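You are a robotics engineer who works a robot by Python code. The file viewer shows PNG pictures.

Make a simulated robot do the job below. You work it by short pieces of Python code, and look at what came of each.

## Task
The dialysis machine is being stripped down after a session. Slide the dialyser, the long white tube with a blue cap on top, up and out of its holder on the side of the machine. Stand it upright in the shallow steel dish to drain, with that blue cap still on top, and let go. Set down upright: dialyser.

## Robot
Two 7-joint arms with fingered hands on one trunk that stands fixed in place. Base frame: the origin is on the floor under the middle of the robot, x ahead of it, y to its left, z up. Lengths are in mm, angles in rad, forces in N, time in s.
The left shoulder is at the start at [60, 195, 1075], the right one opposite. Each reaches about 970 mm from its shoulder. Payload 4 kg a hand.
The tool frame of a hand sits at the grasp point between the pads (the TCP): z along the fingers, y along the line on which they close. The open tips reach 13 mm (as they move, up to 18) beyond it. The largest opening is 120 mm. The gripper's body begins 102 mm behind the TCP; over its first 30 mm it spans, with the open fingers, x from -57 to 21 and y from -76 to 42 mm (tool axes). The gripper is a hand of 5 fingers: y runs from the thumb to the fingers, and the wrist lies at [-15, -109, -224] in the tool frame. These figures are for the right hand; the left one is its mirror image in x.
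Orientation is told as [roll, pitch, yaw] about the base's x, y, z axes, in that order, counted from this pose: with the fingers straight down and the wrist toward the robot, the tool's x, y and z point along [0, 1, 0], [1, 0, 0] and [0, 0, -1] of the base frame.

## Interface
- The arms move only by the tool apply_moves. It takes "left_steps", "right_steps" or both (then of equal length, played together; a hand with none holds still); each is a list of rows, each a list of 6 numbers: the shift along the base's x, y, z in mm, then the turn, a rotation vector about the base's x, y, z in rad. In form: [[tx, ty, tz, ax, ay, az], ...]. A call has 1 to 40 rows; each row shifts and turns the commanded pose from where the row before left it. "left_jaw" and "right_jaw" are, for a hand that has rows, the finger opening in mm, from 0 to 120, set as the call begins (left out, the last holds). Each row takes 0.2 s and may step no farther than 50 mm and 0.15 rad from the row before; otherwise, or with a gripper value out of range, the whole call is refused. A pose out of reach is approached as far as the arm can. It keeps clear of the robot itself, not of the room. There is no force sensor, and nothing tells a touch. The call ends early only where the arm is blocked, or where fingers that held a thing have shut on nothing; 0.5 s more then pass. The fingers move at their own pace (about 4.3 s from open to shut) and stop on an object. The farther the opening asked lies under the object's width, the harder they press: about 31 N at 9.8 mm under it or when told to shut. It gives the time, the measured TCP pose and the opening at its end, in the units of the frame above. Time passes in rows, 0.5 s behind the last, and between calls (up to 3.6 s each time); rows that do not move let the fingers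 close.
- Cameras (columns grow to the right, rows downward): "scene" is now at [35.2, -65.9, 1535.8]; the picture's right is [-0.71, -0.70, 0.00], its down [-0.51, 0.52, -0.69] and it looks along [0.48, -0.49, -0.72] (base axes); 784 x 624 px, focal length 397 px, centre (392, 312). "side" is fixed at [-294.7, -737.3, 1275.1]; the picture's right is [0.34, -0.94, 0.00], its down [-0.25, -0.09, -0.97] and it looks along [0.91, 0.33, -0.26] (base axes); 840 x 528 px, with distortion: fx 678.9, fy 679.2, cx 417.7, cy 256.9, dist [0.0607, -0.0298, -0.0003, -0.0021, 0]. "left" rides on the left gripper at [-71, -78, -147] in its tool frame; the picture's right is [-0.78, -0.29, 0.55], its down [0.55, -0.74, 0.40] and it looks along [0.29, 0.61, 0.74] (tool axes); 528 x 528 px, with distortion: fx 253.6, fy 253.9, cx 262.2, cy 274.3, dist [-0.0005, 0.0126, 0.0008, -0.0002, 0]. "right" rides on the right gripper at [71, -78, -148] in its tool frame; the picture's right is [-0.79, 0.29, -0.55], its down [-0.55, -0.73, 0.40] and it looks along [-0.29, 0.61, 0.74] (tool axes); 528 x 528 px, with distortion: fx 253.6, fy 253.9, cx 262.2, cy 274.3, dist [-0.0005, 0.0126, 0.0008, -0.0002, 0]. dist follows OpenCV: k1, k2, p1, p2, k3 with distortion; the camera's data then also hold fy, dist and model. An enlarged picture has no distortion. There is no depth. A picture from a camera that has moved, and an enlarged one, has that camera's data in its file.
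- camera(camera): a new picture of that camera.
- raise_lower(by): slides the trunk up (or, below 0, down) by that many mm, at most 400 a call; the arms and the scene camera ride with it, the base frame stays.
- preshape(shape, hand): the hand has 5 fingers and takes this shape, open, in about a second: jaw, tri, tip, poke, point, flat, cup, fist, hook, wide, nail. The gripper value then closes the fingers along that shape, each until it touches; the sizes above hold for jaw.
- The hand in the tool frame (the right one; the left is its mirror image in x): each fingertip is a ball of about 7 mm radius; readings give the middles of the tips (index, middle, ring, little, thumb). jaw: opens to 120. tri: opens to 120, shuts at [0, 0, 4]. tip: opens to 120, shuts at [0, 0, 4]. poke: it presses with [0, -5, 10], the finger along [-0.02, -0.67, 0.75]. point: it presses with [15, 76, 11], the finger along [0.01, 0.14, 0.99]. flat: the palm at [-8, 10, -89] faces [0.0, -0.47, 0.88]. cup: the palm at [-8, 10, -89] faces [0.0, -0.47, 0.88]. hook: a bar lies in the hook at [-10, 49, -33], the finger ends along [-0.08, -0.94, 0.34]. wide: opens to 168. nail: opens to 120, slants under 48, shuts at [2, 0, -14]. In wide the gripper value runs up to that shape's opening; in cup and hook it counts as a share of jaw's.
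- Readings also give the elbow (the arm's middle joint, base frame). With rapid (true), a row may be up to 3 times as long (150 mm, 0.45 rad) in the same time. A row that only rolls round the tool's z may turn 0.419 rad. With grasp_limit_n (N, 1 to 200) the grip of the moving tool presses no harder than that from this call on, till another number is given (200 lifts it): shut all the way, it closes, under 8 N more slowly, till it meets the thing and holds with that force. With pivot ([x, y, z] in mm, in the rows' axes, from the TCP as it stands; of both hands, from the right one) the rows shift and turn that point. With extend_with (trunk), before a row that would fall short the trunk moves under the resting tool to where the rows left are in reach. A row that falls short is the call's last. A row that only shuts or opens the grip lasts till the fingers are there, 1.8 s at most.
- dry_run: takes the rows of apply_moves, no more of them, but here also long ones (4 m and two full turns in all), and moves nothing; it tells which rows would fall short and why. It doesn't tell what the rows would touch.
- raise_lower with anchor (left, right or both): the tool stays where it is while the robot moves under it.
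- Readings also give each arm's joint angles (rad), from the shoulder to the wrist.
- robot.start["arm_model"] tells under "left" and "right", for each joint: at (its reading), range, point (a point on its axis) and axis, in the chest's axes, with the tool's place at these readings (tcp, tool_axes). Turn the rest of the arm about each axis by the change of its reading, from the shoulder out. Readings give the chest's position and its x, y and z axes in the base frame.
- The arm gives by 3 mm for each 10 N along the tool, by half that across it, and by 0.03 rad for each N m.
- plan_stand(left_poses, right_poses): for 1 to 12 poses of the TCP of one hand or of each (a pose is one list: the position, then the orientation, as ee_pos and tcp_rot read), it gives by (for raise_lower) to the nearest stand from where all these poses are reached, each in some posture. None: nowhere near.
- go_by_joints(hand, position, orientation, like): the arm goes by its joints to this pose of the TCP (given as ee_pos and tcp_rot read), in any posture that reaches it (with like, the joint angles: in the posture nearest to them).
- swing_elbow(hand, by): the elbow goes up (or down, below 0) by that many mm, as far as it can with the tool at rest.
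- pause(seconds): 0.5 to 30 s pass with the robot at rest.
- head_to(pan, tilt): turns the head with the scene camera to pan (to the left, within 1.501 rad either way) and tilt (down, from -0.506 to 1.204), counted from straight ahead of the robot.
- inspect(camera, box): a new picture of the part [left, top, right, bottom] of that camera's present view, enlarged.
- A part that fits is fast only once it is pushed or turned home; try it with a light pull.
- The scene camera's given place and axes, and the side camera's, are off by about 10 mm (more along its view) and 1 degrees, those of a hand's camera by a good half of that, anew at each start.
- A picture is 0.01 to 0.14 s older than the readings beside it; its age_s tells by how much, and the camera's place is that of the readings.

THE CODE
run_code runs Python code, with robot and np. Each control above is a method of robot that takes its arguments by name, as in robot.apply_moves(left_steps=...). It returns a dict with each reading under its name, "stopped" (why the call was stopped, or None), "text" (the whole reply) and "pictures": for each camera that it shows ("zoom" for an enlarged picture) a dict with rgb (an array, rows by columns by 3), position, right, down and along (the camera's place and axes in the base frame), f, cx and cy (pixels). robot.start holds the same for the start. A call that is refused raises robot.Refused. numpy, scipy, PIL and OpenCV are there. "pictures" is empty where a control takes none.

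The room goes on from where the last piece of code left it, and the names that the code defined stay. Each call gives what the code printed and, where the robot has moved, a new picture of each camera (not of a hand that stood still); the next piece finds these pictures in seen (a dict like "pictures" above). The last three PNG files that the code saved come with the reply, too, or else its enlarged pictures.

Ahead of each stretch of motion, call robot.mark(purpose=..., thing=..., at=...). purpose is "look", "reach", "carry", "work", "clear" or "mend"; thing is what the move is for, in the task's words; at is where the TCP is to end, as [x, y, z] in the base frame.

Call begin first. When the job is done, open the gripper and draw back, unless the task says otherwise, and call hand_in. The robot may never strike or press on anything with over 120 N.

Request:
begin()

```text
The code runs in /workdir/runs/start0.
time_s: 0.0
left_ee_pos: [487.8, -45.7, 1211.3]
left_tcp_rot: [0.001, -0.001, 0.0]
left_opening: 119.8
left_shape: jaw
left_fingertips: [[-5.5, 66.8, 4.8], [11.0, 67.0, 4.5], [28.3, 68.6, 0.4], [43.2, 68.5, -17.7], [0.1, -66.6, 2.1]]
left_joint angles: [-0.213, 0.276, 0.618, 1.525, 2.248, -1.237, -2.224]
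left_elbow: [178.8, 261.8, 1402.7]
right_ee_pos: [377.7, -507.1, 1241.1]
right_tcp_rot: [0.002, 0.002, 0.001]
right_opening: 119.8
right_shape: jaw
right_fingertips: [[5.8, 66.9, 4.5], [-10.5, 66.9, 5.6], [-28.4, 68.0, 0.7], [-42.9, 68.3, -17.7], [-0.9, -66.7, 2.2]]
right_joint angles: [0.325, -0.307, -0.084, 1.602, -0.037, 1.122, -0.529]
right_elbow: [-8.5, -295.4, 1408.2]
trunk travel left (down, up): [-497.0, 93.0]
chest position: [1.0, -0.9, 1074.5]
chest axes: [[1.0, 0.0, -0.0009], [0.0, 1.0, 0.0009], [0.0009, -0.0009, 1.0]]
head pan, tilt: [-0.792, 0.808]
at 0 s; pictures: scene, right, left, side
```

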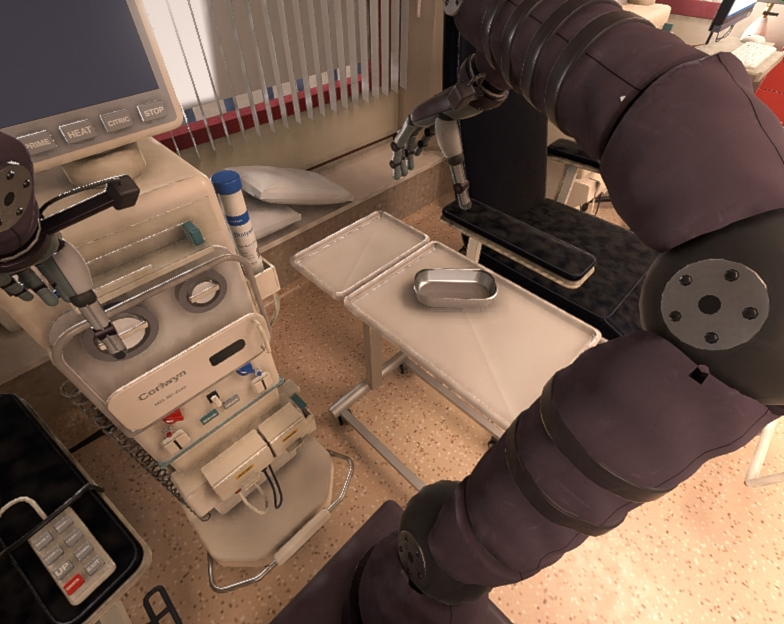

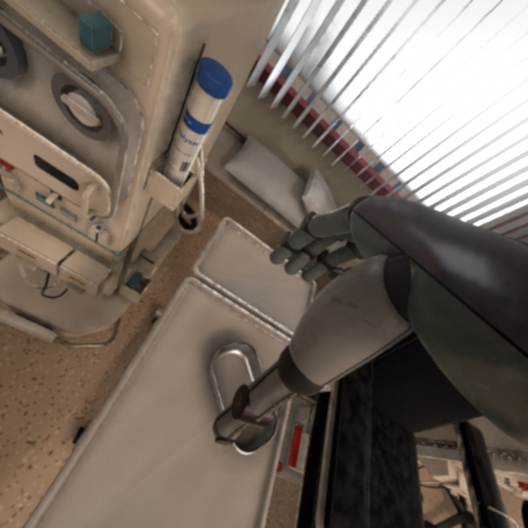

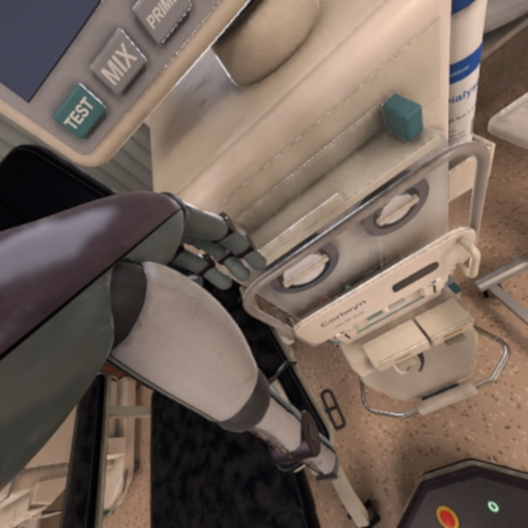

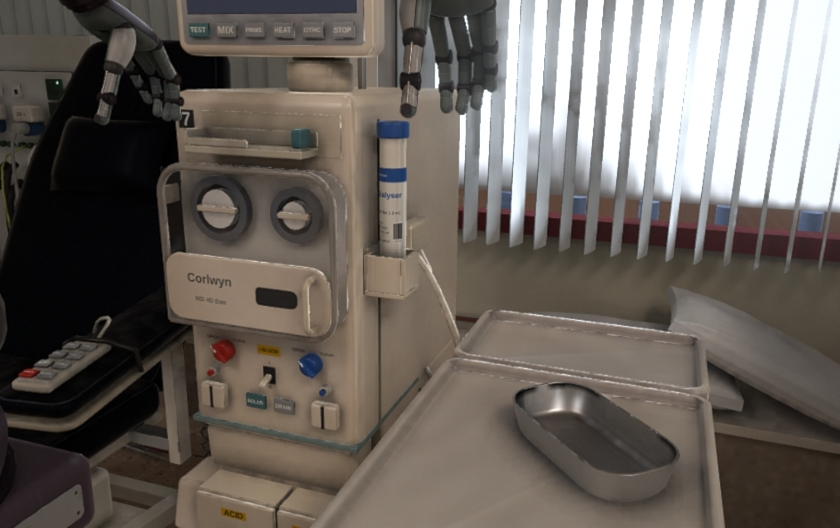

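```python
import json
S=robot.start
print(S.keys())
for k,p in S['pictures'].items():
    print(k,{a:(b if a!='rgb' else b.shape) for a,b in p.items()})
print(S['arm_model'])
a=robot.inspect(camera='side',box=[320,100,480,320])
b=robot.inspect(camera='scene',box=[180,150,320,320])
c=robot.inspect(camera='right',box=[120,40,280,240])
```

```text
dict_keys(['stopped', 'text', 'time_s', 'left_ee_pos', 'left_tcp_rot', 'left_opening', 'left_shape', 'left_fingertips', 'left_joint angles', 'left_elbow', 'right_ee_pos', 'right_tcp_rot', 'right_opening', 'right_shape', 'right_fingertips', 'right_joint angles', 'right_elbow', 'trunk travel left (down, up)', 'chest position', 'chest axes', 'head pan, tilt', 'pictures', 'arm_model'])
scene {'position': array([  35.2,  -65.9, 1535.8]), 'right': array([-0.7118, -0.7024,  0.    ]), 'down': array([-0.5085,  0.5153, -0.6899]), 'along': array([ 0.4845, -0.491 , -0.724 ]), 'f': 396.8, 'cx': 392.0, 'cy': 312.0, 'age_s': 0.053, 'rgb': (624, 784, 3)}
right {'position': array([ 298. , -436.9, 1389.7]), 'right': array([ 0.2913, -0.7856,  0.5459]), 'down': array([-0.7351, -0.549 , -0.3979]), 'along': array([ 0.6122, -0.2854, -0.7373]), 'f': 253.6, 'cx': 262.2, 'cy': 274.3, 'fy': 253.9, 'dist': array([-0.0005,  0.0126,  0.0008, -0.0002,  0.    ]), 'model': 'radial', 'age_s': 0.029, 'rgb': (528, 528, 3)}
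left {'position': array([ 409.4, -117. , 1357.4]), 'right': array([-0.2901, -0.7856, -0.5465]), 'down': array([-0.7364,  0.548 , -0.3968]), 'along': array([ 0.6113,  0.2873, -0.7375]), 'f': 253.6, 'cx': 262.2, 'cy': 274.3, 'fy': 253.9, 'dist': array([-0.0005,  0.0126,  0.0008, -0.0002,  0.    ]), 'model': 'radial', 'age_s': 0.041, 'rgb': (528, 528, 3)}
side {'position': array([-294.7, -737.3, 1275.1]), 'right': array([ 0.342 , -0.9397,  0.    ]), 'down': array([-0.2457, -0.0894, -0.9652]), 'along': array([ 0.907 ,  0.3301, -0.2615]), 'f': 678.9, 'cx': 417.7, 'cy': 256.9, 'fy': 679.2, 'dist': array([ 0.0607, -0.0298, -0.0003, -0.0021,  0.    ]), 'model': 'radial', 'age_s': 0.118, 'rgb': (528, 840, 3)}
{'left': {'at': [-0.21293, 0.27541, 0.61802, 1.52612, 2.24886, -1.23726, -2.22337], 'range': [[-2.25147, 2.25147], [-1.46608, 2.05949], [-2.56563, 2.56563], [0.03491, 2.56563], [-2.86234, 2.86234], [-2.00713, 2.00713], [-3.00197, 3.00197]], 'point': [[59.2, 138.5, -155.9], [59.0, 195.6, 0.2], [87.0, 224.9, 97.8], [176.6, 264.4, 327.2], [259.7, 191.1, 371.6], [376.2, -28.8, 361.0], [418.4, -28.9, 305.2]], 'axis': [[-0.0009, 0.3438, 0.9391], [0.2116, 0.9179, -0.3358], [-0.265, -0.2768, -0.9237], [0.7175, 0.5833, -0.3807], [-0.6553, 0.7505, -0.0853], [-0.6339, -0.6078, -0.4783], [-0.6027, 0.0007, 0.798]], 'slides': [False, False, False, False, False, False, False], 'tcp': [485.1, -44.0, 137.5], 'tool_axes': [[-0.0002, 1.0, -0.001], [1.0, 0.0002, 0.0011], [0.0011, -0.001, -1.0]]}, 'right': {'at': [0.32498, -0.30665, -0.08395, 1.60239, -0.03752, 1.1226, -0.52918], 'range': [[-2.25147, 2.25147], [-1.46608, 2.05949], [-2.56563, 2.56563], [0.03491, 2.56563], [-2.86234, 2.86234], [-2.00713, 2.00713], [-3.00197, 3.00197]], 'point': [[59.2, -136.8, -155.7], [59.0, -193.7, 0.5], [28.7,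 -218.6, 98.7], [-9.2, -294.1, 333.4], [80.9, -355.0, 382.5], [266.9, -520.4, 392.4], [309.1, -520.5, 336.5]], 'axis': [[0.0009, 0.3421, -0.9397], [0.3191, 0.8905, 0.3244], [-0.2869, -0.2355, 0.9286], [0.3936, 0.8547, 0.3384], [0.882, -0.4549, 0.1231], [0.4031, 0.8635, 0.3032], [0.6023, -0.0009, -0.7983]], 'slides': [False, False, False, False, False, False, False], 'tcp': [375.7, -505.6, 168.8], 'tool_axes': [[0.0001, 1.0, -0.001], [1.0, -0.0001, 0.0006], [0.0006, -0.001, -1.0]]}}
at 0 s; pictures: 002_zoom.png, 003_zoom.png, 004_zoom.png
```

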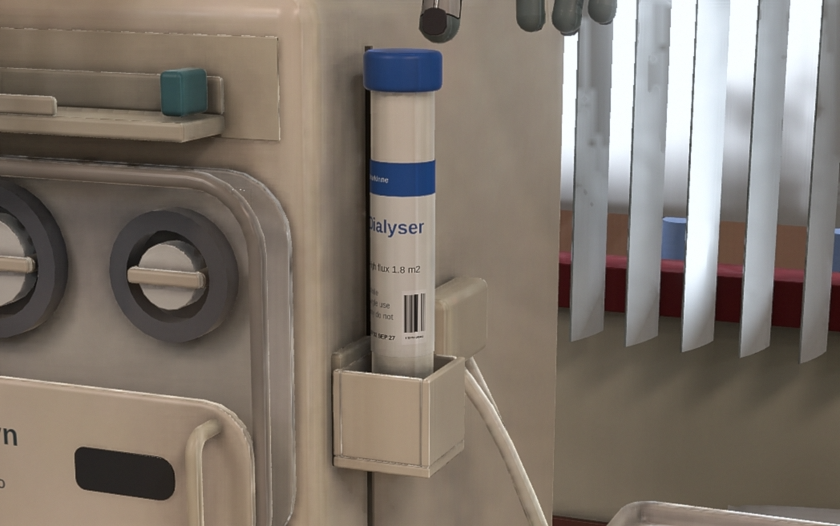

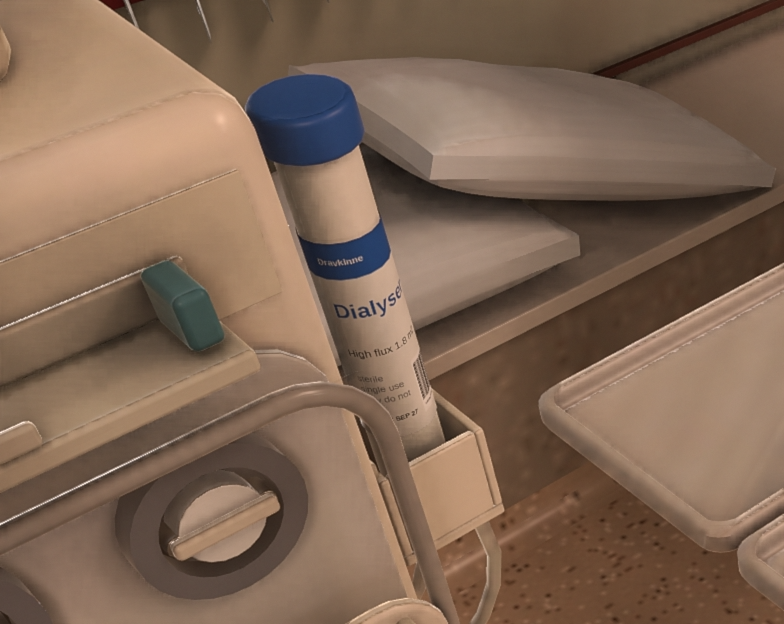

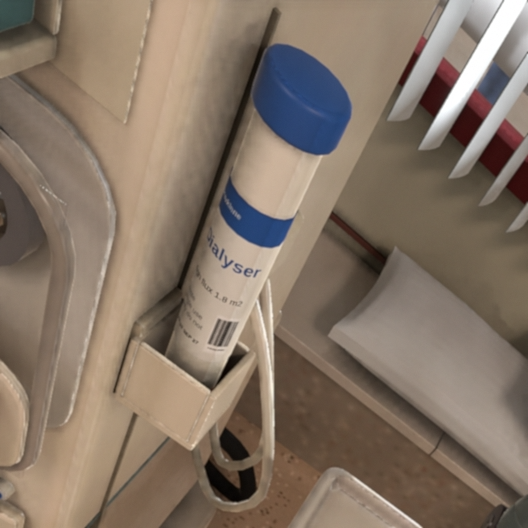

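```python
import cv2
from PIL import Image
def ray(p,u,v):
    f=p['f']; fy=p.get('fy',f)
    if 'dist' in p and p['dist'] is not None:
        K=np.array([[f,0,p['cx']],[0,fy,p['cy']],[0,0,1.]])
        x,y=cv2.undistortPoints(np.array([[[u,v]]],float),K,np.array(p['dist'],float))[0,0]
    else: x,y=(u-p['cx'])/f,(v-p['cy'])/fy
    d=np.array(p['right'])*x+np.array(p['down'])*y+np.array(p['along'])
    return np.array(p['position'],float),d/np.linalg.norm(d)
def tri(*obs):
    A=np.zeros((3,3));bb=np.zeros(3);R=[]
    for p,u,v in obs:
        o,d=ray(p,u,v);M=np.eye(3)-np.outer(d,d);A+=M;bb+=M@o;R.append((o,M))
    X=np.linalg.solve(A,bb)
    return X.round(1),[round(float(np.linalg.norm(M@(X-o))),1) for o,M in R]
def proj(p,X):
    X=np.atleast_2d(np.array(X,float))-p['position']
    c=np.stack([X@p['right'],X@p['down'],X@p['along']],1)
    f=p['f']; fy=p.get('fy',f)
    K=np.array([[f,0,p['cx']],[0,fy,p['cy']],[0,0,1.]])
    d=np.array(p.get('dist',np.zeros(5)),float)
    return cv2.projectPoints(c,np.zeros(3),np.zeros(3),K,d)[0][:,0]
def onz(p,u,v,z):
    o,d=ray(p,u,v);return (o+d*(z-o[2])/d[2]).round(1)
A=a['pictures']['zoom'];B=b['pictures']['zoom'];C=c['pictures']['zoom']
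for p in (A,B,C): print({k:v for k,v in p.items() if k!='rgb'})
print('cap top',tri((A,403,54),(B,300,98),(C,309,78)))
print('holder near-outer top corner',tri((A,431,380),(B,483,430),(C,212,394)))
print('holder near-outer bottom corner',tri((A,430,477),(B,505,511),(C,192,450)))
print('holder near-inner top',tri((A,336,370),(C,131,337)))
print('holder far-outer top',tri((A,465,358),(C,257,354),(B,433,389)))
d=robot.inspect(camera='side',box=[490,360,700,520])
e=robot.inspect(camera='scene',box=[395,245,515,330])
f=robot.inspect(camera='right',box=[180,325,320,465])
D=d['pictures']['zoom'];E=e['pictures']['zoom'];F=f['pictures']['zoom']
```

```text
{'position': array([-294.7, -737.3, 1275.1]), 'right': array([ 0.342 , -0.9397,  0.    ]), 'down': array([-0.2457, -0.0894, -0.9652]), 'along': array([ 0.907 ,  0.3301, -0.2615]), 'f': 1627.3, 'cx': 462.1, 'cy': 374.6, 'age_s': 0.118}
{'position': array([  35.2,  -65.9, 1535.8]), 'right': array([-0.7118, -0.7024,  0.    ]), 'down': array([-0.5085,  0.5153, -0.6899]), 'along': array([ 0.4845, -0.491 , -0.724 ]), 'f': 1456.5, 'cx': 913.2, 'cy': 594.6, 'age_s': 0.053}
{'position': array([ 298. , -436.9, 1389.7]), 'right': array([ 0.2913, -0.7856,  0.5459]), 'down': array([-0.7351, -0.549 , -0.3979]), 'along': array([ 0.6122, -0.2854, -0.7373]), 'f': 675.4, 'cx': 429.4, 'cy': 619.3, 'age_s': 0.029}
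cap top (array([ 713.1, -328.8, 1197.4]), [1.4, 7.0, 5.6])
holder near-outer top corner (array([ 685.1, -359.2,  986. ]), [1.0, 6.3, 5.8])
holder near-outer bottom corner (array([ 686.4, -360.6,  917.5]), [3.4, 4.8, 6.4])
holder near-inner top (array([ 688.7, -290.3,  986.9]), [2.6, 2.6])
holder far-outer top (array([ 746.1, -362.5,  986.1]), [2.1, 10.1, 10.6])
at 0 s; pictures: 005_zoom.png, 006_zoom.png, 007_zoom.png
```

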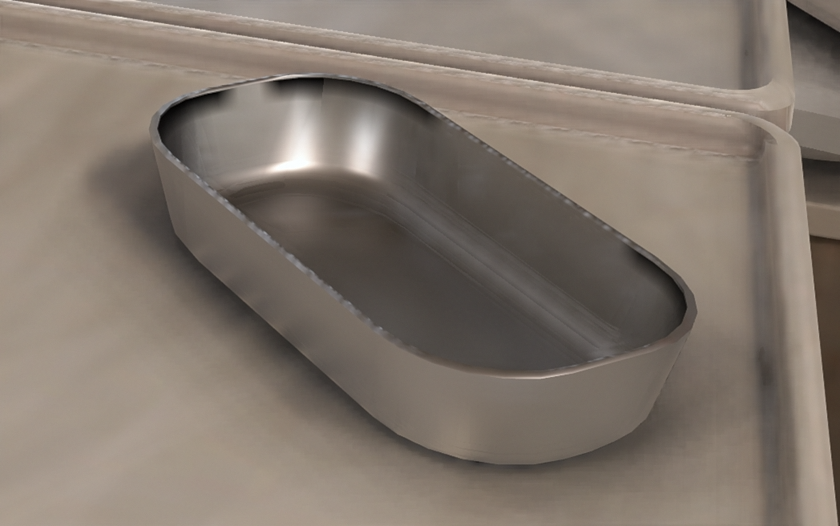

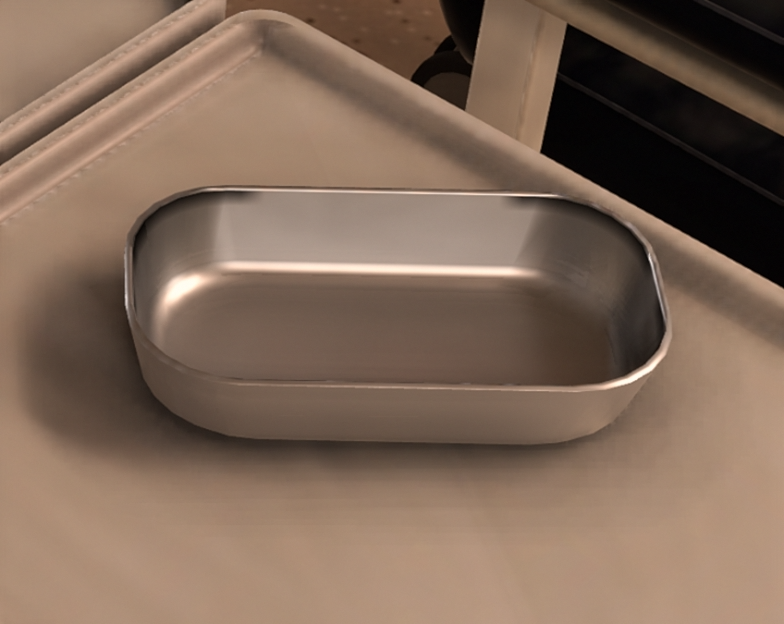

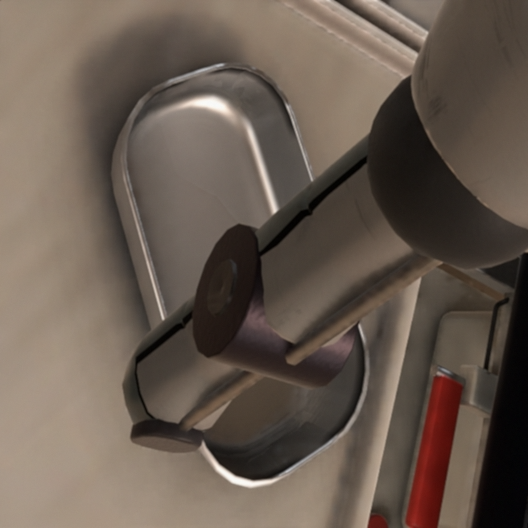

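```python
def z(cam,box):
    return robot.inspect(camera=cam,box=box)['pictures']['zoom']
G=z('side',[380,20,520,125]);H=z('scene',[375,110,495,220]);I=z('right',[200,200,400,460])
from scipy.spatial.transform import Rotation as Rot
R0=np.array([[0,1,0],[1,0,0],[0,0,-1.]]).T
def Rtool(rpy): return Rot.from_euler('xyz',rpy).as_matrix()@R0
def tips(r,h='right'):
    return np.array(r[h+'_ee_pos'])+np.array(r[h+'_fingertips'])@Rtool(r[h+'_tcp_rot']).T
def draw(p,pts,name,rad=None):
    im=np.ascontiguousarray(p['rgb']).copy()
    pts=np.atleast_2d(pts)
    for X,(u,v) in zip(pts,proj(p,pts)):
        r=2 if rad is None else int(rad*p['f']/((X-p['position'])@p['along']))
        if abs(u)<1e4 and abs(v)<1e4: cv2.circle(im,(int(round(u)),int(round(v))),abs(r),(0,255,0),1)
    Image.fromarray(im).save(name)
T=tips(S)
draw(G,T,'g.png',7);draw(H,T,'h.png',7);draw(I,T,'i.png',7)
for p in (G,H,I):print(proj(p,T).round(1).tolist())
```

```text
[[397.0, 441.2], [467.9, 447.8], [548.9, 426.1], [616.9, 339.5], [211.6, 462.4]]
[[199.5, 336.9], [239.2, 321.2], [279.6, 282.6], [316.0, 202.7], [602.9, 495.8]]
[[209.3, 124.6], [236.6, 146.7], [274.7, 162.8], [329.2, 164.2], [103.1, 483.7]]
at 0 s; pictures: g.png, h.png, i.png
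```

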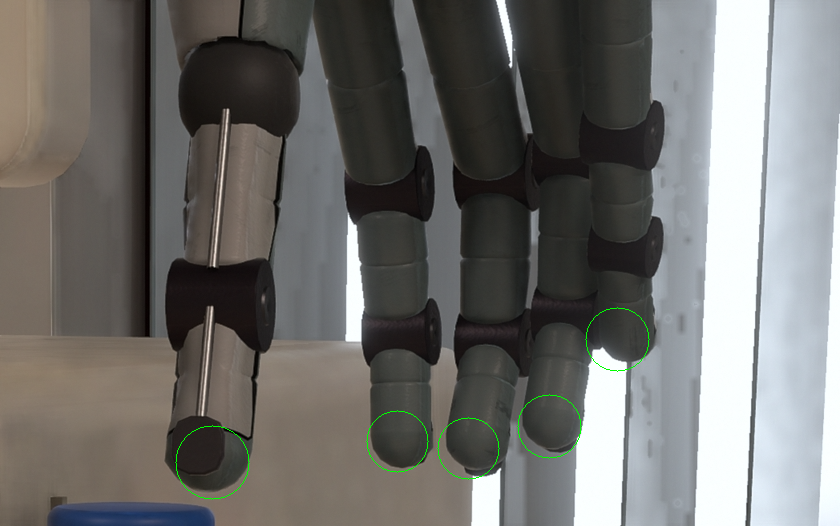

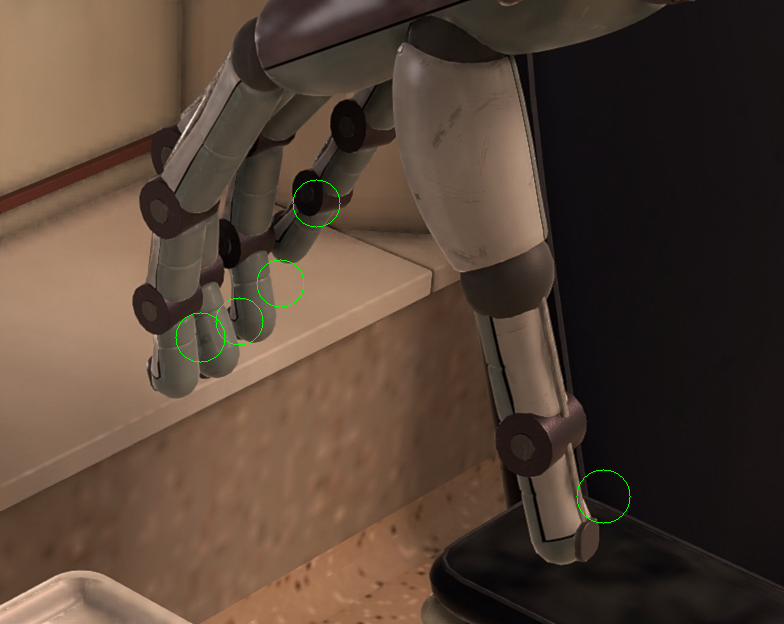

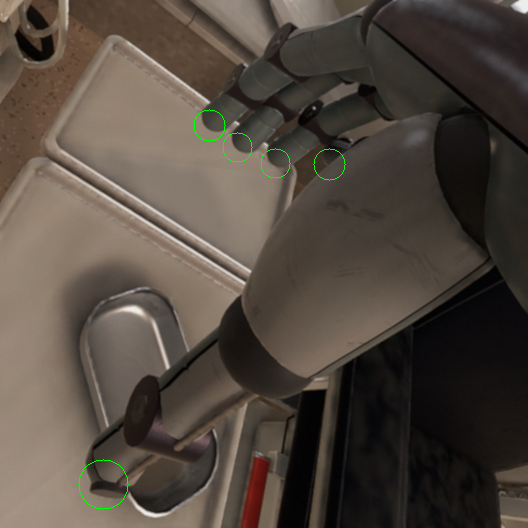

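```python
J=z('side',[70,40,210,140]);K=z('scene',[0,250,150,380]);L=z('left',[180,200,360,500])
TL=tips(S,'left')
draw(J,TL,'g.png',7);draw(K,TL,'h.png',7);draw(L,TL,'i.png',7)
for p in (J,K,L):print(proj(p,TL).round(1).tolist())
```

```text
[[611.5, 411.6], [564.0, 409.1], [516.7, 392.7], [467.8, 327.0], [239.5, 434.5]]
[[382.3, 181.6], [309.2, 212.4], [218.4, 232.1], [97.0, 208.6], [550.5, 479.7]]
[[226.6, 109.1], [200.5, 127.2], [168.8, 140.5], [120.7, 143.0], [320.6, 424.7]]
at 0 s; pictures: g.png, h.png, i.png
```

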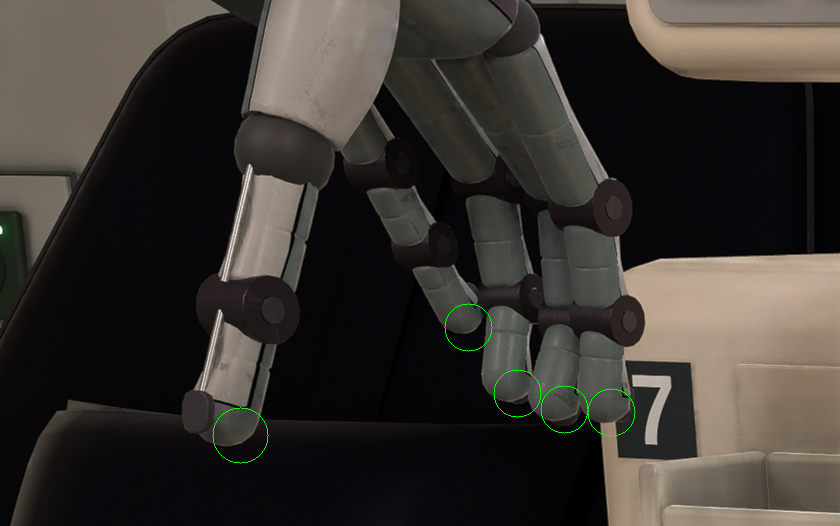

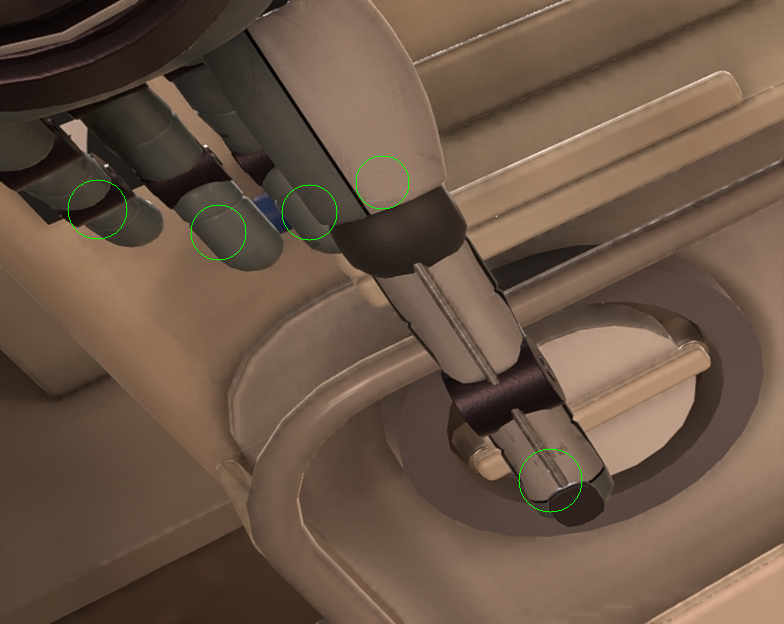

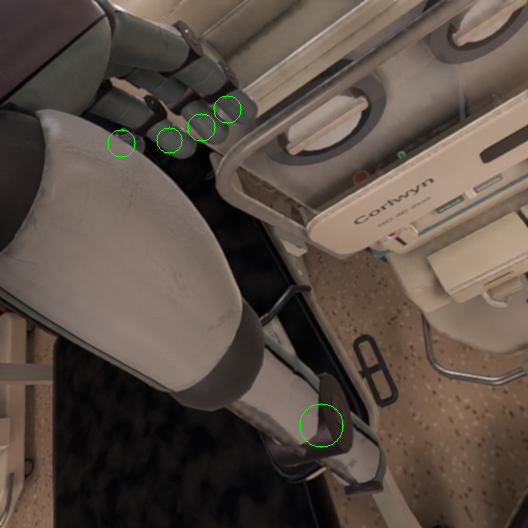

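```python
M=z('side',[150,110,440,450]);N=z('scene',[70,200,310,470]);O=z('right',[0,0,240,260])
```

```text
at 0 s; pictures: 014_zoom.png, 015_zoom.png, 016_zoom.png
```

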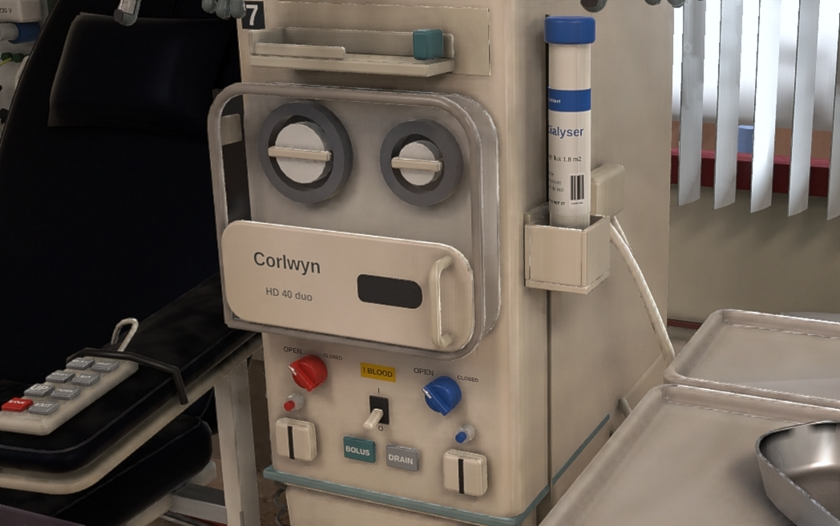

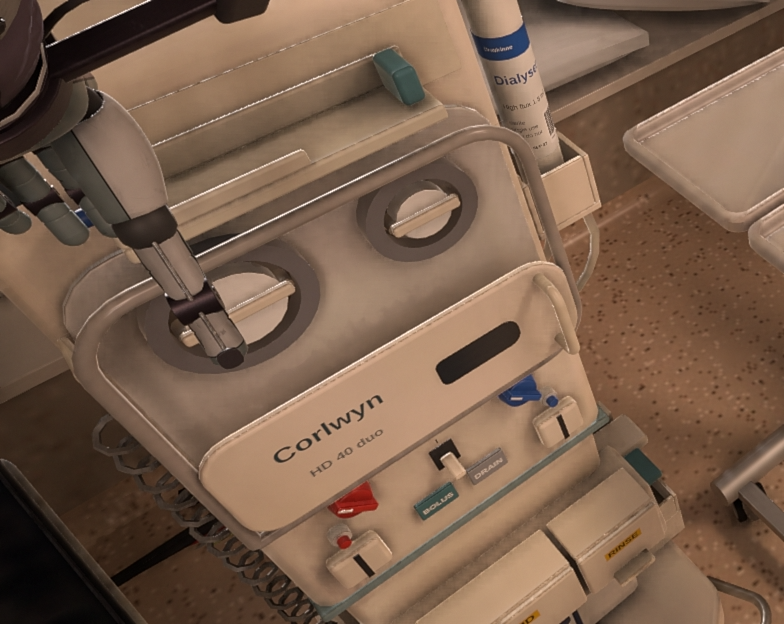

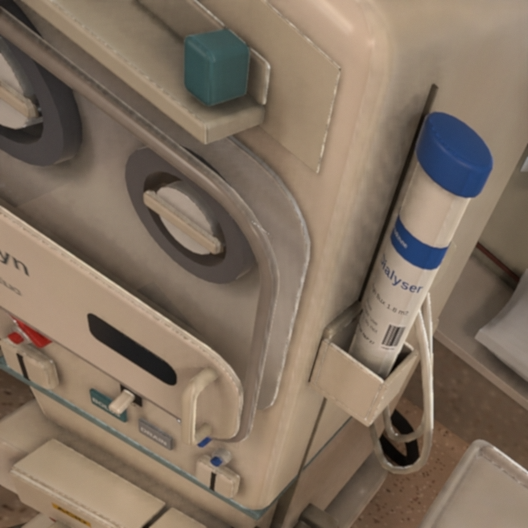

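```python
from scipy.optimize import least_squares
cam={id(x):'side' for x in (A,D,G,J,M)};cam.update({id(x):'scene' for x in (B,E,H,K,N)});cam.update({id(x):'right' for x in (C,F,I,O)})
known=[(G,T[0],399,438),(G,T[1],473,443),(G,T[2],550,421),(G,T[3],622,334),(G,T[4],212,456),
(J,TL[0],603,400),(J,TL[1],556,398),(J,TL[2],507,381),(J,TL[3],460,315),(J,TL[4],229,420),
(H,T[0],176,375),(H,T[1],216,357),(H,T[2],254,320),(H,T[3],292,243),(H,T[4],561,539),
(K,TL[2],254,243),(K,TL[3],134,219),(K,TL[4],574,490),
(I,T[0],211,119),(I,T[1],241,139),(I,T[2],279,155)]
free={'cap':[(A,403,54),(B,300,98),(C,309,78)],
'h_no_top':[(A,431,380),(B,483,430),(C,212,394)],
'h_no_bot':[(A,430,477),(B,505,511),(C,192,450)],
'h_fo_top':[(A,465,358),(C,257,354)],
'h_ni_top':[(A,336,370),(C,131,337)],
'win':[(M,390,291),(N,478,352),(O,132,349)],
'drain':[(M,402,459),(N,489,467),(O,153,436)],
'bolus':[(M,358,450),(N,438,503)],
'rotor':[(M,416,165),(N,425,216),(O,181,221)],
'shelfc':[(A,183,124),(B,257,352),(O,207,128)],
'panelc':[(A,277,37),(B,238,170),(O,341,68)],
'panelc2':[(A,279,140),(B,281,291),(O,319,172)],
}
names=['side','scene','right']
sig={'side':(10,.0175),'scene':(10,.0175),'right':(6,.01)}
def corr(p,x):
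    q=dict(p);Rm=Rot.from_rotvec(x[3:]).as_matrix()
    q['position']=p['position']+x[:3]
    for k in('right','down','along'):q[k]=Rm@p[k]
    return q
def res(x):
    cs={n:x[6*i:6*i+6] for i,n in enumerate(names)};r=[]
    for n in names:r+=list(cs[n][:3]/sig[n][0])+list(cs[n][3:]/sig[n][1])
    def e(p,X,u,v,s):
        q=corr(p,cs[cam[id(p)]]);dep=(X-q['position'])@q['along']
        return list((proj(q,X)[0]-[u,v])*dep/q['f']/s)
    for p,X,u,v in known:r+=e(p,X,u,v,1.5)
    for i,(k,ob) in enumerate(free.items()):
        for p,u,v in ob:r+=e(p,x[18+3*i:21+3*i],u,v,1.0)
    return np.array(r)
x0=np.concatenate([np.zeros(18)]+[tri(*ob)[0] for ob in free.values()])
sol=least_squares(res,x0,loss='soft_l1',x_scale='jac')
cs={n:sol.x[6*i:6*i+6] for i,n in enumerate(names)}
np.set_printoptions(suppress=True,precision=3)
print(cs);print(res(sol.x).round(1))
for i,k in enumerate(free):print(k,sol.x[18+3*i:21+3*i].round(1))
def cc(p):return corr(p,cs[cam[id(p)]])
# dish rim
rimD=[(151,130),(170,101),(230,84),(310,74),(380,85),(440,114),(540,179),(640,245),(685,284),(695,315),(670,341),(600,362),(520,376),(440,364),(380,331),(290,260),(200,185),(160,150)]
rimE=[(126,300),(128,245),(160,204),(215,187),(380,190),(540,194),(610,211),(655,258),(670,325),(650,366),(600,388),(400,386),(230,382),(170,364),(135,328)]
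rimF=[(222,65),(170,79),(130,115),(118,160),(140,250),(160,312),(265,77),(295,125),(311,175),(367,360),(358,412),(310,458),(250,486),(215,465)]
def sd(P,x):
    cx,cy,th,a,b,r=x;c_,s_=np.cos(th),np.sin(th)
    q=np.abs((P[:,:2]-[cx,cy])@np.array([[c_,-s_],[s_,c_]]))-[a-r,b-r]
    return np.linalg.norm(np.maximum(q,0),axis=1)+np.minimum(q.max(1),0)-r
def oz(p,u,v,z):
    o,d=ray(p,u,v);return o+d*(z-o[2])/d[2]
def rr(x):
    P=np.array([oz(cc(p),u,v,x[6]) for p,l in((D,rimD),(E,rimE),(F,rimF)) for u,v in l]);return sd(P,x[:6])
s2=least_squares(rr,[400,-680,.8,100,50,40,870]);print(s2.x,s2.fun.round(1))
```

```text
{'side': array([ 3.589,  2.899, -1.689, -0.005, -0.002, -0.001]), 'scene': array([-11.941,  -0.722,  17.215,  -0.001,   0.003,   0.006]), 'right': array([-3.716,  0.328,  1.232,  0.004,  0.009, -0.   ])}
[ 0.4  0.3 -0.2 -0.3 -0.1 -0.1 -1.2 -0.1  1.7 -0.   0.2  0.4 -0.6  0.1
  0.2  0.4  0.9 -0.  -0.  -0.3 -0.4 -0.   0.3  0.1 -0.2  0.1  0.2 -0.2
  0.1  0.  -0.1 -0.1  0.2 -0.1 -0.1 -0.1 -0.1  0.1  0.1  0.1 -0.   0.6
  0.3  0.5 -0.1  0.4  0.4 -0.3 -0.3  0.3  0.5  0.6 -0.4 -0.5  1.  -0.6
  0.1 -0.   0.  -0.1 -0.6 -1.  -0.5  0.5  0.7  0.9 -1.9 -0.  -0.7 -0.3
  0.9  2.7  0.5  0.2  0.1 -0.4 -0.9 -0.2  0.8 -0.2 -0.8 -0.1 -0.8  0.1
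  0.7  0.1 -0.2  0.2 -0.1 -0.3  0.   0.1  0.2 -0.2  0.5  0.8  0.2 -0.7
  0.  -0.   0.   0.  -0.3 -0.2 -0.   0.1  0.3  0.1  0.5  0.7  0.1 -0.5
 -0.6 -0.2  0.3  0.4  0.1 -0.4 -0.4 -0.2  0.7  0.4  0.1 -0.4 -0.9 -0.2]
cap [ 713.4 -329.1 1198.5]
h_no_top [ 679.4 -360.4  988.1]
h_no_bot [ 681.  -361.8  919.9]
h_fo_top [ 749.5 -362.   986.5]
h_ni_top [ 680.4 -292.4  988.1]
win [ 593.6 -178.9  928.3]
drain [ 647.5 -150.1  708.3]
bolus [647.2 -92.5 709.1]
rotor [ 629.3 -194.4 1054. ]
shelfc [ 596.5 -231.4 1159.1]
panelc [ 652.  -269.3 1209.8]
panelc2 [ 653.1 -268.8 1145. ]
[ 417.749 -683.723    0.762  100.241   54.863   41.295  899.681] [ 1.4  1.7  1.  -0.4 -1.5 -1.1 -0.8 -1.1 -1.4 -0.1 -0.1 -0.3  0.8  2.2
  1.   1.9  1.5  1.2  0.8  0.2  1.   1.5  0.8  0.1  0.5 -0.9 -1.3 -2.1
 -2.  -2.3 -2.4 -1.3 -0.7 -1.4 -0.3 -0.8  0.5  0.8 -0.5 -0.4  0.6  0.3
  1.   2.   0.6  0.9 -0.9]
at 0 s; pictures: none, as the robot has not moved
```

```python
botD=[(178,240),(260,310),(340,381),(400,435),(460,459),(520,464),(590,452),(645,422)]
botE=[(150,390),(190,422),(240,437),(400,441),(540,444),(590,432)]
def rb(x):
    P=np.array([oz(cc(p),u,v,x[0]) for p,l in((D,botD),(E,botE)) for u,v in l]);y=s2.x[:6].copy();y[3:]-=x[1];return sd(P,y)
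s3=least_squares(rb,[860,5]);print(s3.x,s3.fun.round(1))
P0={k:corr(S['pictures'][k],cs[k]) for k in names}
print('monitor corner',tri((P0['side'],368,52),(P0['scene'],178,120)))
print('STOP',tri((P0['side'],343,30),(P0['scene'],153,110)))
print('tray corner',tri((cc(D),762,155),(cc(E),266,52)))
print('armrest',onz(P0['scene'],450,212,900),onz(P0['scene'],450,212,750))
# tube axis and radius from silhouette
sil=[(A,371.5,110),(A,435.5,110),(A,371.5,340),(A,434.5,340),(B,279,170),(B,361,152),(B,441,432),(B,340,372),(C,250,120),(C,320,160),(C,169,345),(C,233,347)]
def rs(x):
    out=[]
    for p,u,v in sil:
        o,d=ray(cc(p),u,v);ax=np.array([x[3],x[4],1]);n=np.cross(d,ax);n/=np.linalg.norm(n)
        out.append(abs((np.array([x[0],x[1],1100])-o)@n)-x[2])
    return out
s4=least_squares(rs,[713,-329,21,0,0]);print(s4.x,np.round(s4.fun,1))
def Rh(deg):return Rtool([np.pi/2,0,np.radians(deg-90)])
def row(p0,R_0,p1,R_1):return list(np.array(p1,float)-p0)+list(Rot.from_matrix(R_1@R_0.T).as_rotvec())
p=np.array(S['right_ee_pos']);R=Rtool(S['right_tcp_rot'])
for hd,hd2 in((75,30),(75,10),(70,45),(85,20)):
    g=np.array([713.5,-329,1120]);zz=Rh(hd)[:,2]
    W=[(p,R),(g-90*zz,Rh(hd)),(g,Rh(hd)),(g+[0,0,90],Rh(hd)),(g+[-20,-80,90],Rh(hd)),(np.array([418,-684,1140]),Rh(hd2)),(np.array([418,-684,1057]),Rh(hd2)),(np.array([418,-684,1057])-110*Rh(hd2)[:,2],Rh(hd2))]
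    rows=[[float(v) for v in row(*W[i],*W[i+1])] for i in range(len(W)-1)]
    print(hd,hd2,robot.dry_run(right_steps=rows)['text'])
```

```text
[861.915  10.549] [ 2.4  0.9  1.3  2.   0.2 -0.2  2.2  0.6  1.1 -3.2 -1.6 -1.1 -0.9 -3.5]
monitor corner (array([ 720. , -287.4, 1304.8]), [2.3, 2.3])
STOP (array([ 702.1, -253.5, 1334.5]), [0.5, 0.5])
tray corner (array([ 579.8, -803.4,  859.2]), [2.0, 2.0])
armrest [ 628.5 -920.   900. ] [  767.5 -1116.    750. ]
[ 715.228 -328.901   21.295   -0.023   -0.01 ] [-0.4  0.1  1.  -0.3 -1.1 -0.5  0.7  1.5  0.  -0.5 -0.9  0.5]
75 30 every row is in reach
right fingertips at the last pose, as now bent (base frame): [[360.0, -794.0, 1064.0], [359.0, -794.0, 1047.0], [356.0, -798.0, 1030.0], [340.0, -807.0, 1015.0], [290.0, -680.0, 1058.0]]
75 10 every row is in reach
right fingertips at the last pose, as now bent (base frame): [[325.0, -768.0, 1064.0], [325.0, -768.0, 1047.0], [320.0, -770.0, 1030.0], [303.0, -774.0, 1015.0], [299.0, -636.0, 1058.0]]
70 45 every row is in reach
right fingertips at the last pose, as now bent (base frame): [[390.0, -805.0, 1064.0], [390.0, -805.0, 1047.0], [387.0, -810.0, 1030.0], [375.0, -823.0, 1015.0], [293.0, -713.0, 1058.0]]
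85 20 every row is in reach
right fingertips at the last pose, as now bent (base frame): [[341.0, -783.0, 1064.0], [341.0, -783.0, 1047.0], [337.0, -785.0, 1030.0], [320.0, -792.0, 1015.0], [293.0, -658.0, 1058.0]]
at 0 s; pictures: scene, side
```

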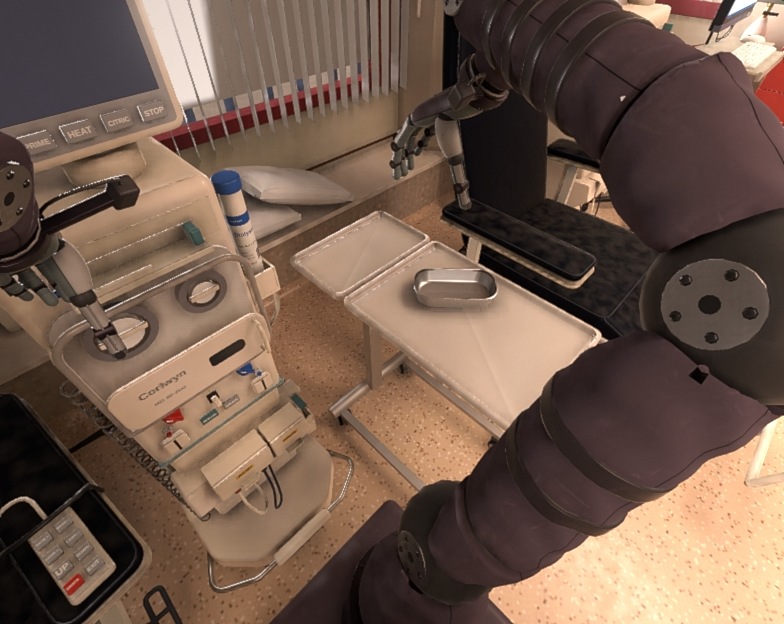

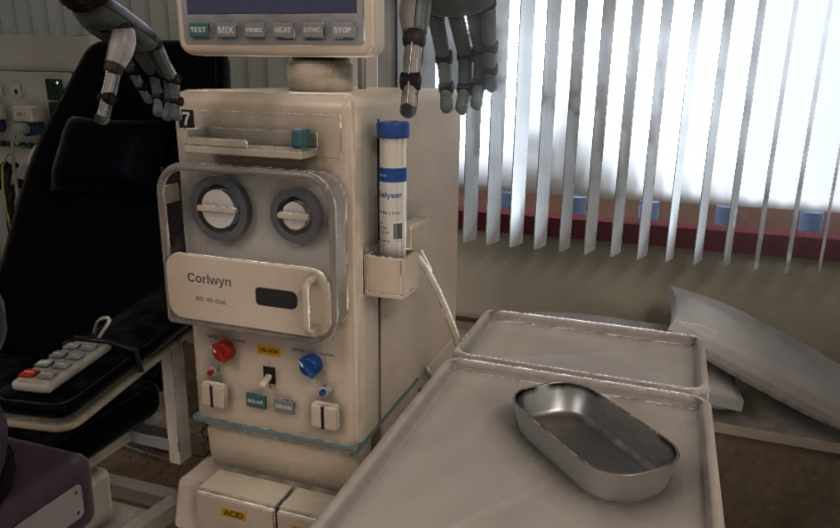

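```python
cmd={'p':np.array(S['right_ee_pos'],float),'R':Rtool(S['right_tcp_rot'])}
def ease(n,a=.25):
    t=(np.arange(n)+.5)/n;v=np.minimum(1,np.minimum(t,1-t)/a);return np.cumsum(v)/v.sum()
def play(poses,**kw):
    rows=[];p,R=cmd['p'],cmd['R']
    for q,Q in poses:
        rows.append([float(v) for v in row(p,R,q,Q)]);p,R=np.array(q,float),Q
    r=robot.apply_moves(right_steps=rows,**kw)
    cmd['p'],cmd['R']=p,R
    print('stopped',r['stopped'])
    for k in r:
        if k.startswith('right') or k.startswith('chest p') or k in('time_s','left_ee_pos'):print(k,r[k])
    return r
def line(p1,R1,n,a=.25,p0=None,R_0=None):
    p0=cmd['p'] if p0 is None else np.array(p0,float);R_0=cmd['R'] if R_0 is None else R_0
    w=Rot.from_matrix(R1@R_0.T).as_rotvec()
    return [(p0+(np.array(p1,float)-p0)*s,Rot.from_rotvec(w*s).as_matrix()@R_0) for s in ease(n,a)]
Rg=Rh(75);axis=np.array([714.5,-329,1125]);g=axis+3*Rg[:,2]
pre=g-70*Rg[:,2]
robot.mark(purpose='reach',thing='dialyser',at=[float(v) for v in g])
r1=play(line(pre,Rg,15),right_jaw=80)
Z1=z('side',[330,90,570,320]);Z2=z('scene',[180,130,380,320]);Z3=z('right',[100,130,400,430])
```

```text
stopped None
time_s 4.4
left_ee_pos [487.6, -45.6, 1211.5]
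right_ee_pos [696.7, -393.5, 1125.3]
right_tcp_rot [1.567, -0.001, -0.264]
right_opening 80.0
right_shape jaw
right_fingertips [[6.4, 47.1, 5.2], [-11.1, 47.7, 4.6], [-27.3, 48.2, 0.1], [-41.9, 49.8, -14.6], [0.3, -47.6, 4.1]]
right_joint angles [0.564, 0.651, -0.096, 1.1, 1.459, 1.253, -0.405]
right_elbow [263.4, -408.1, 1269.7]
right joints allow a turn about the tool's z of [1.396, -1.396]
chest position [1.5, -1.7, 1073.8]
at 4 s; pictures: scene, right, side, 023_zoom.png, 024_zoom.png, 025_zoom.png
```

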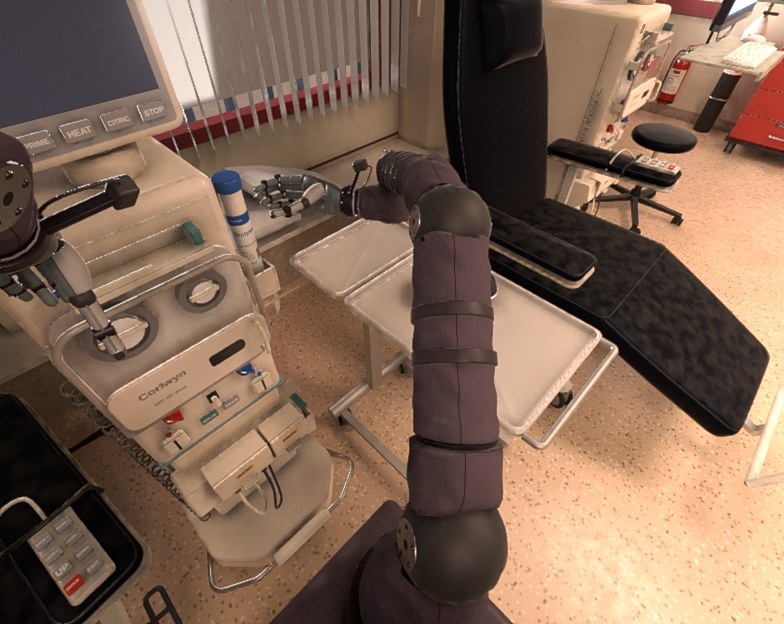

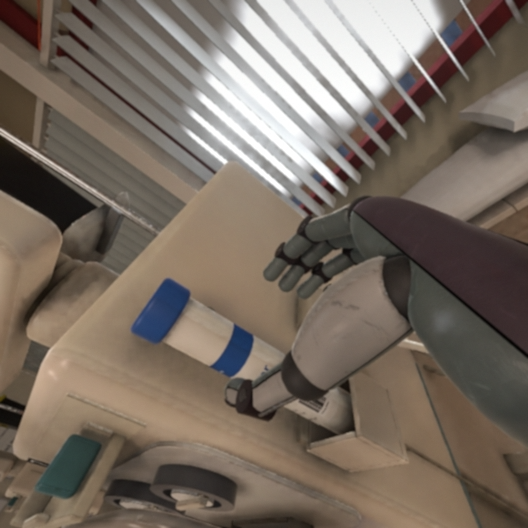

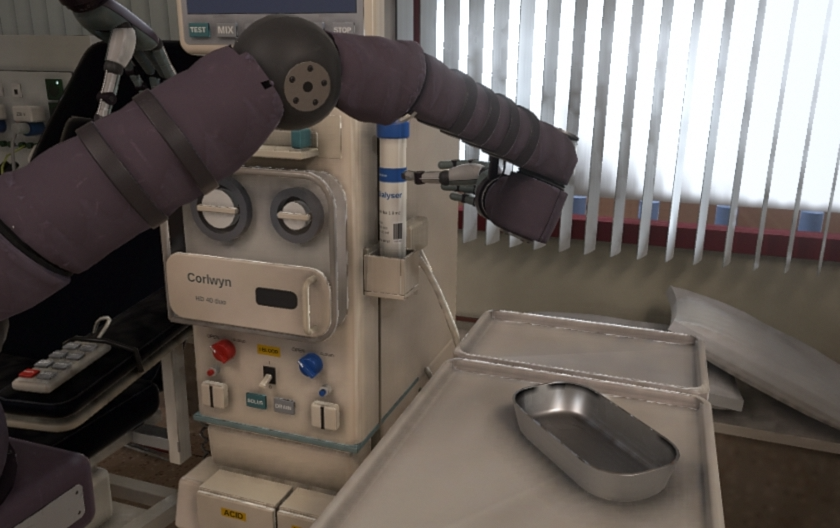

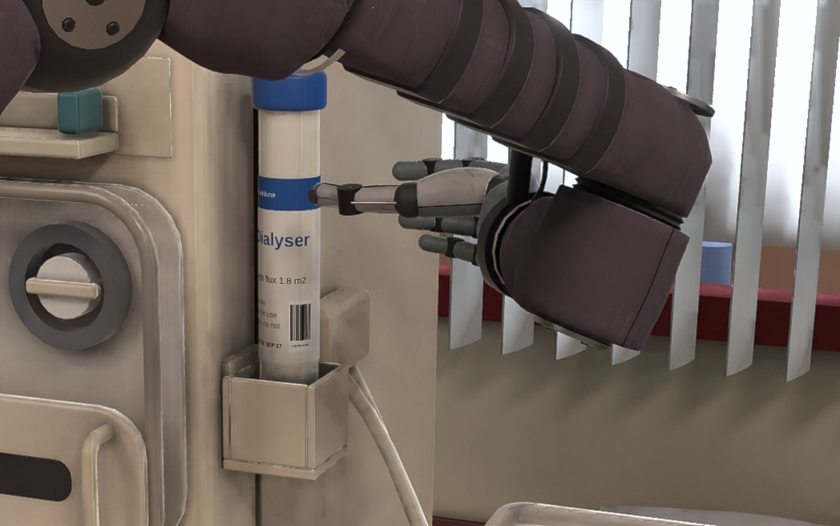

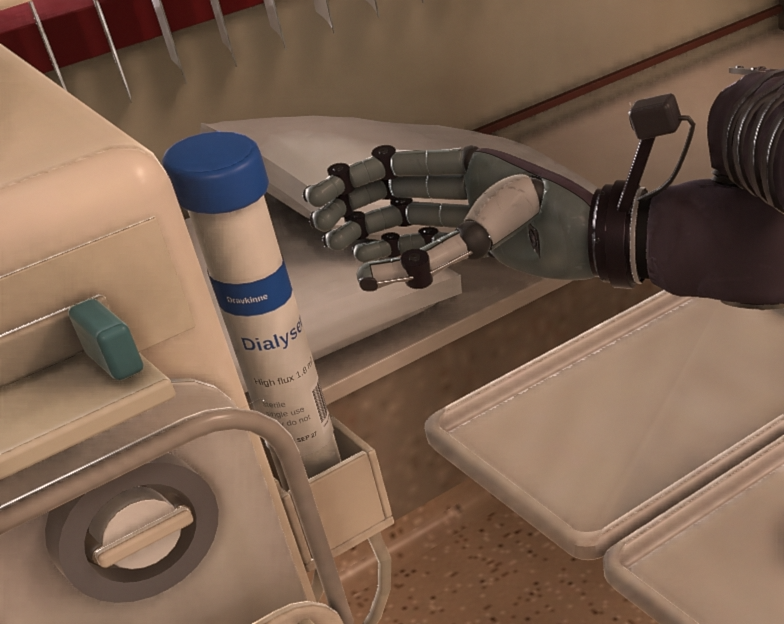

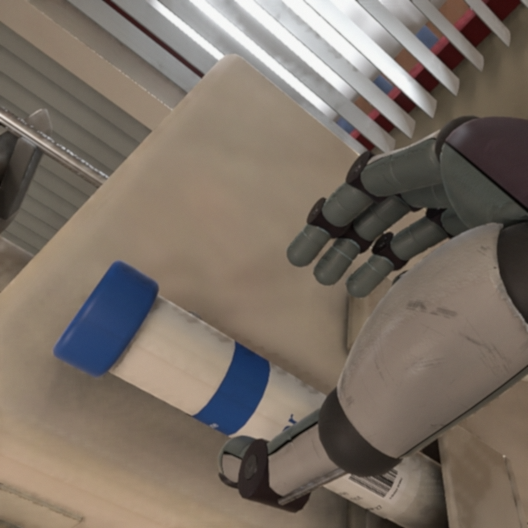

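```python
Rs=Rtool(S['right_tcp_rot'])
def cr(p,r):
    dR=Rtool(r['right_tcp_rot'])@Rs.T;x=cs['right'];return corr(p,np.concatenate([dR@x[:3],dR@x[3:]]))
def ring(c,r,n=36):
    t=np.linspace(0,2*np.pi,n,endpoint=False);return np.array(c)+np.stack([r*np.cos(t),r*np.sin(t),0*t],1)
pts=np.concatenate([ring([714,-329,1198.5],25.5),ring([714,-329,1173],25.5),ring([714.5,-329,1125],21.3),ring([715,-329,1000],21.3),tips(r1)])
draw(corr(Z1,cs['side']),pts,'g.png');draw(corr(Z2,cs['scene']),pts,'h.png');draw(cr(Z3,r1),pts,'i.png')
```

```text
at 4 s; pictures: g.png, h.png, i.png
```

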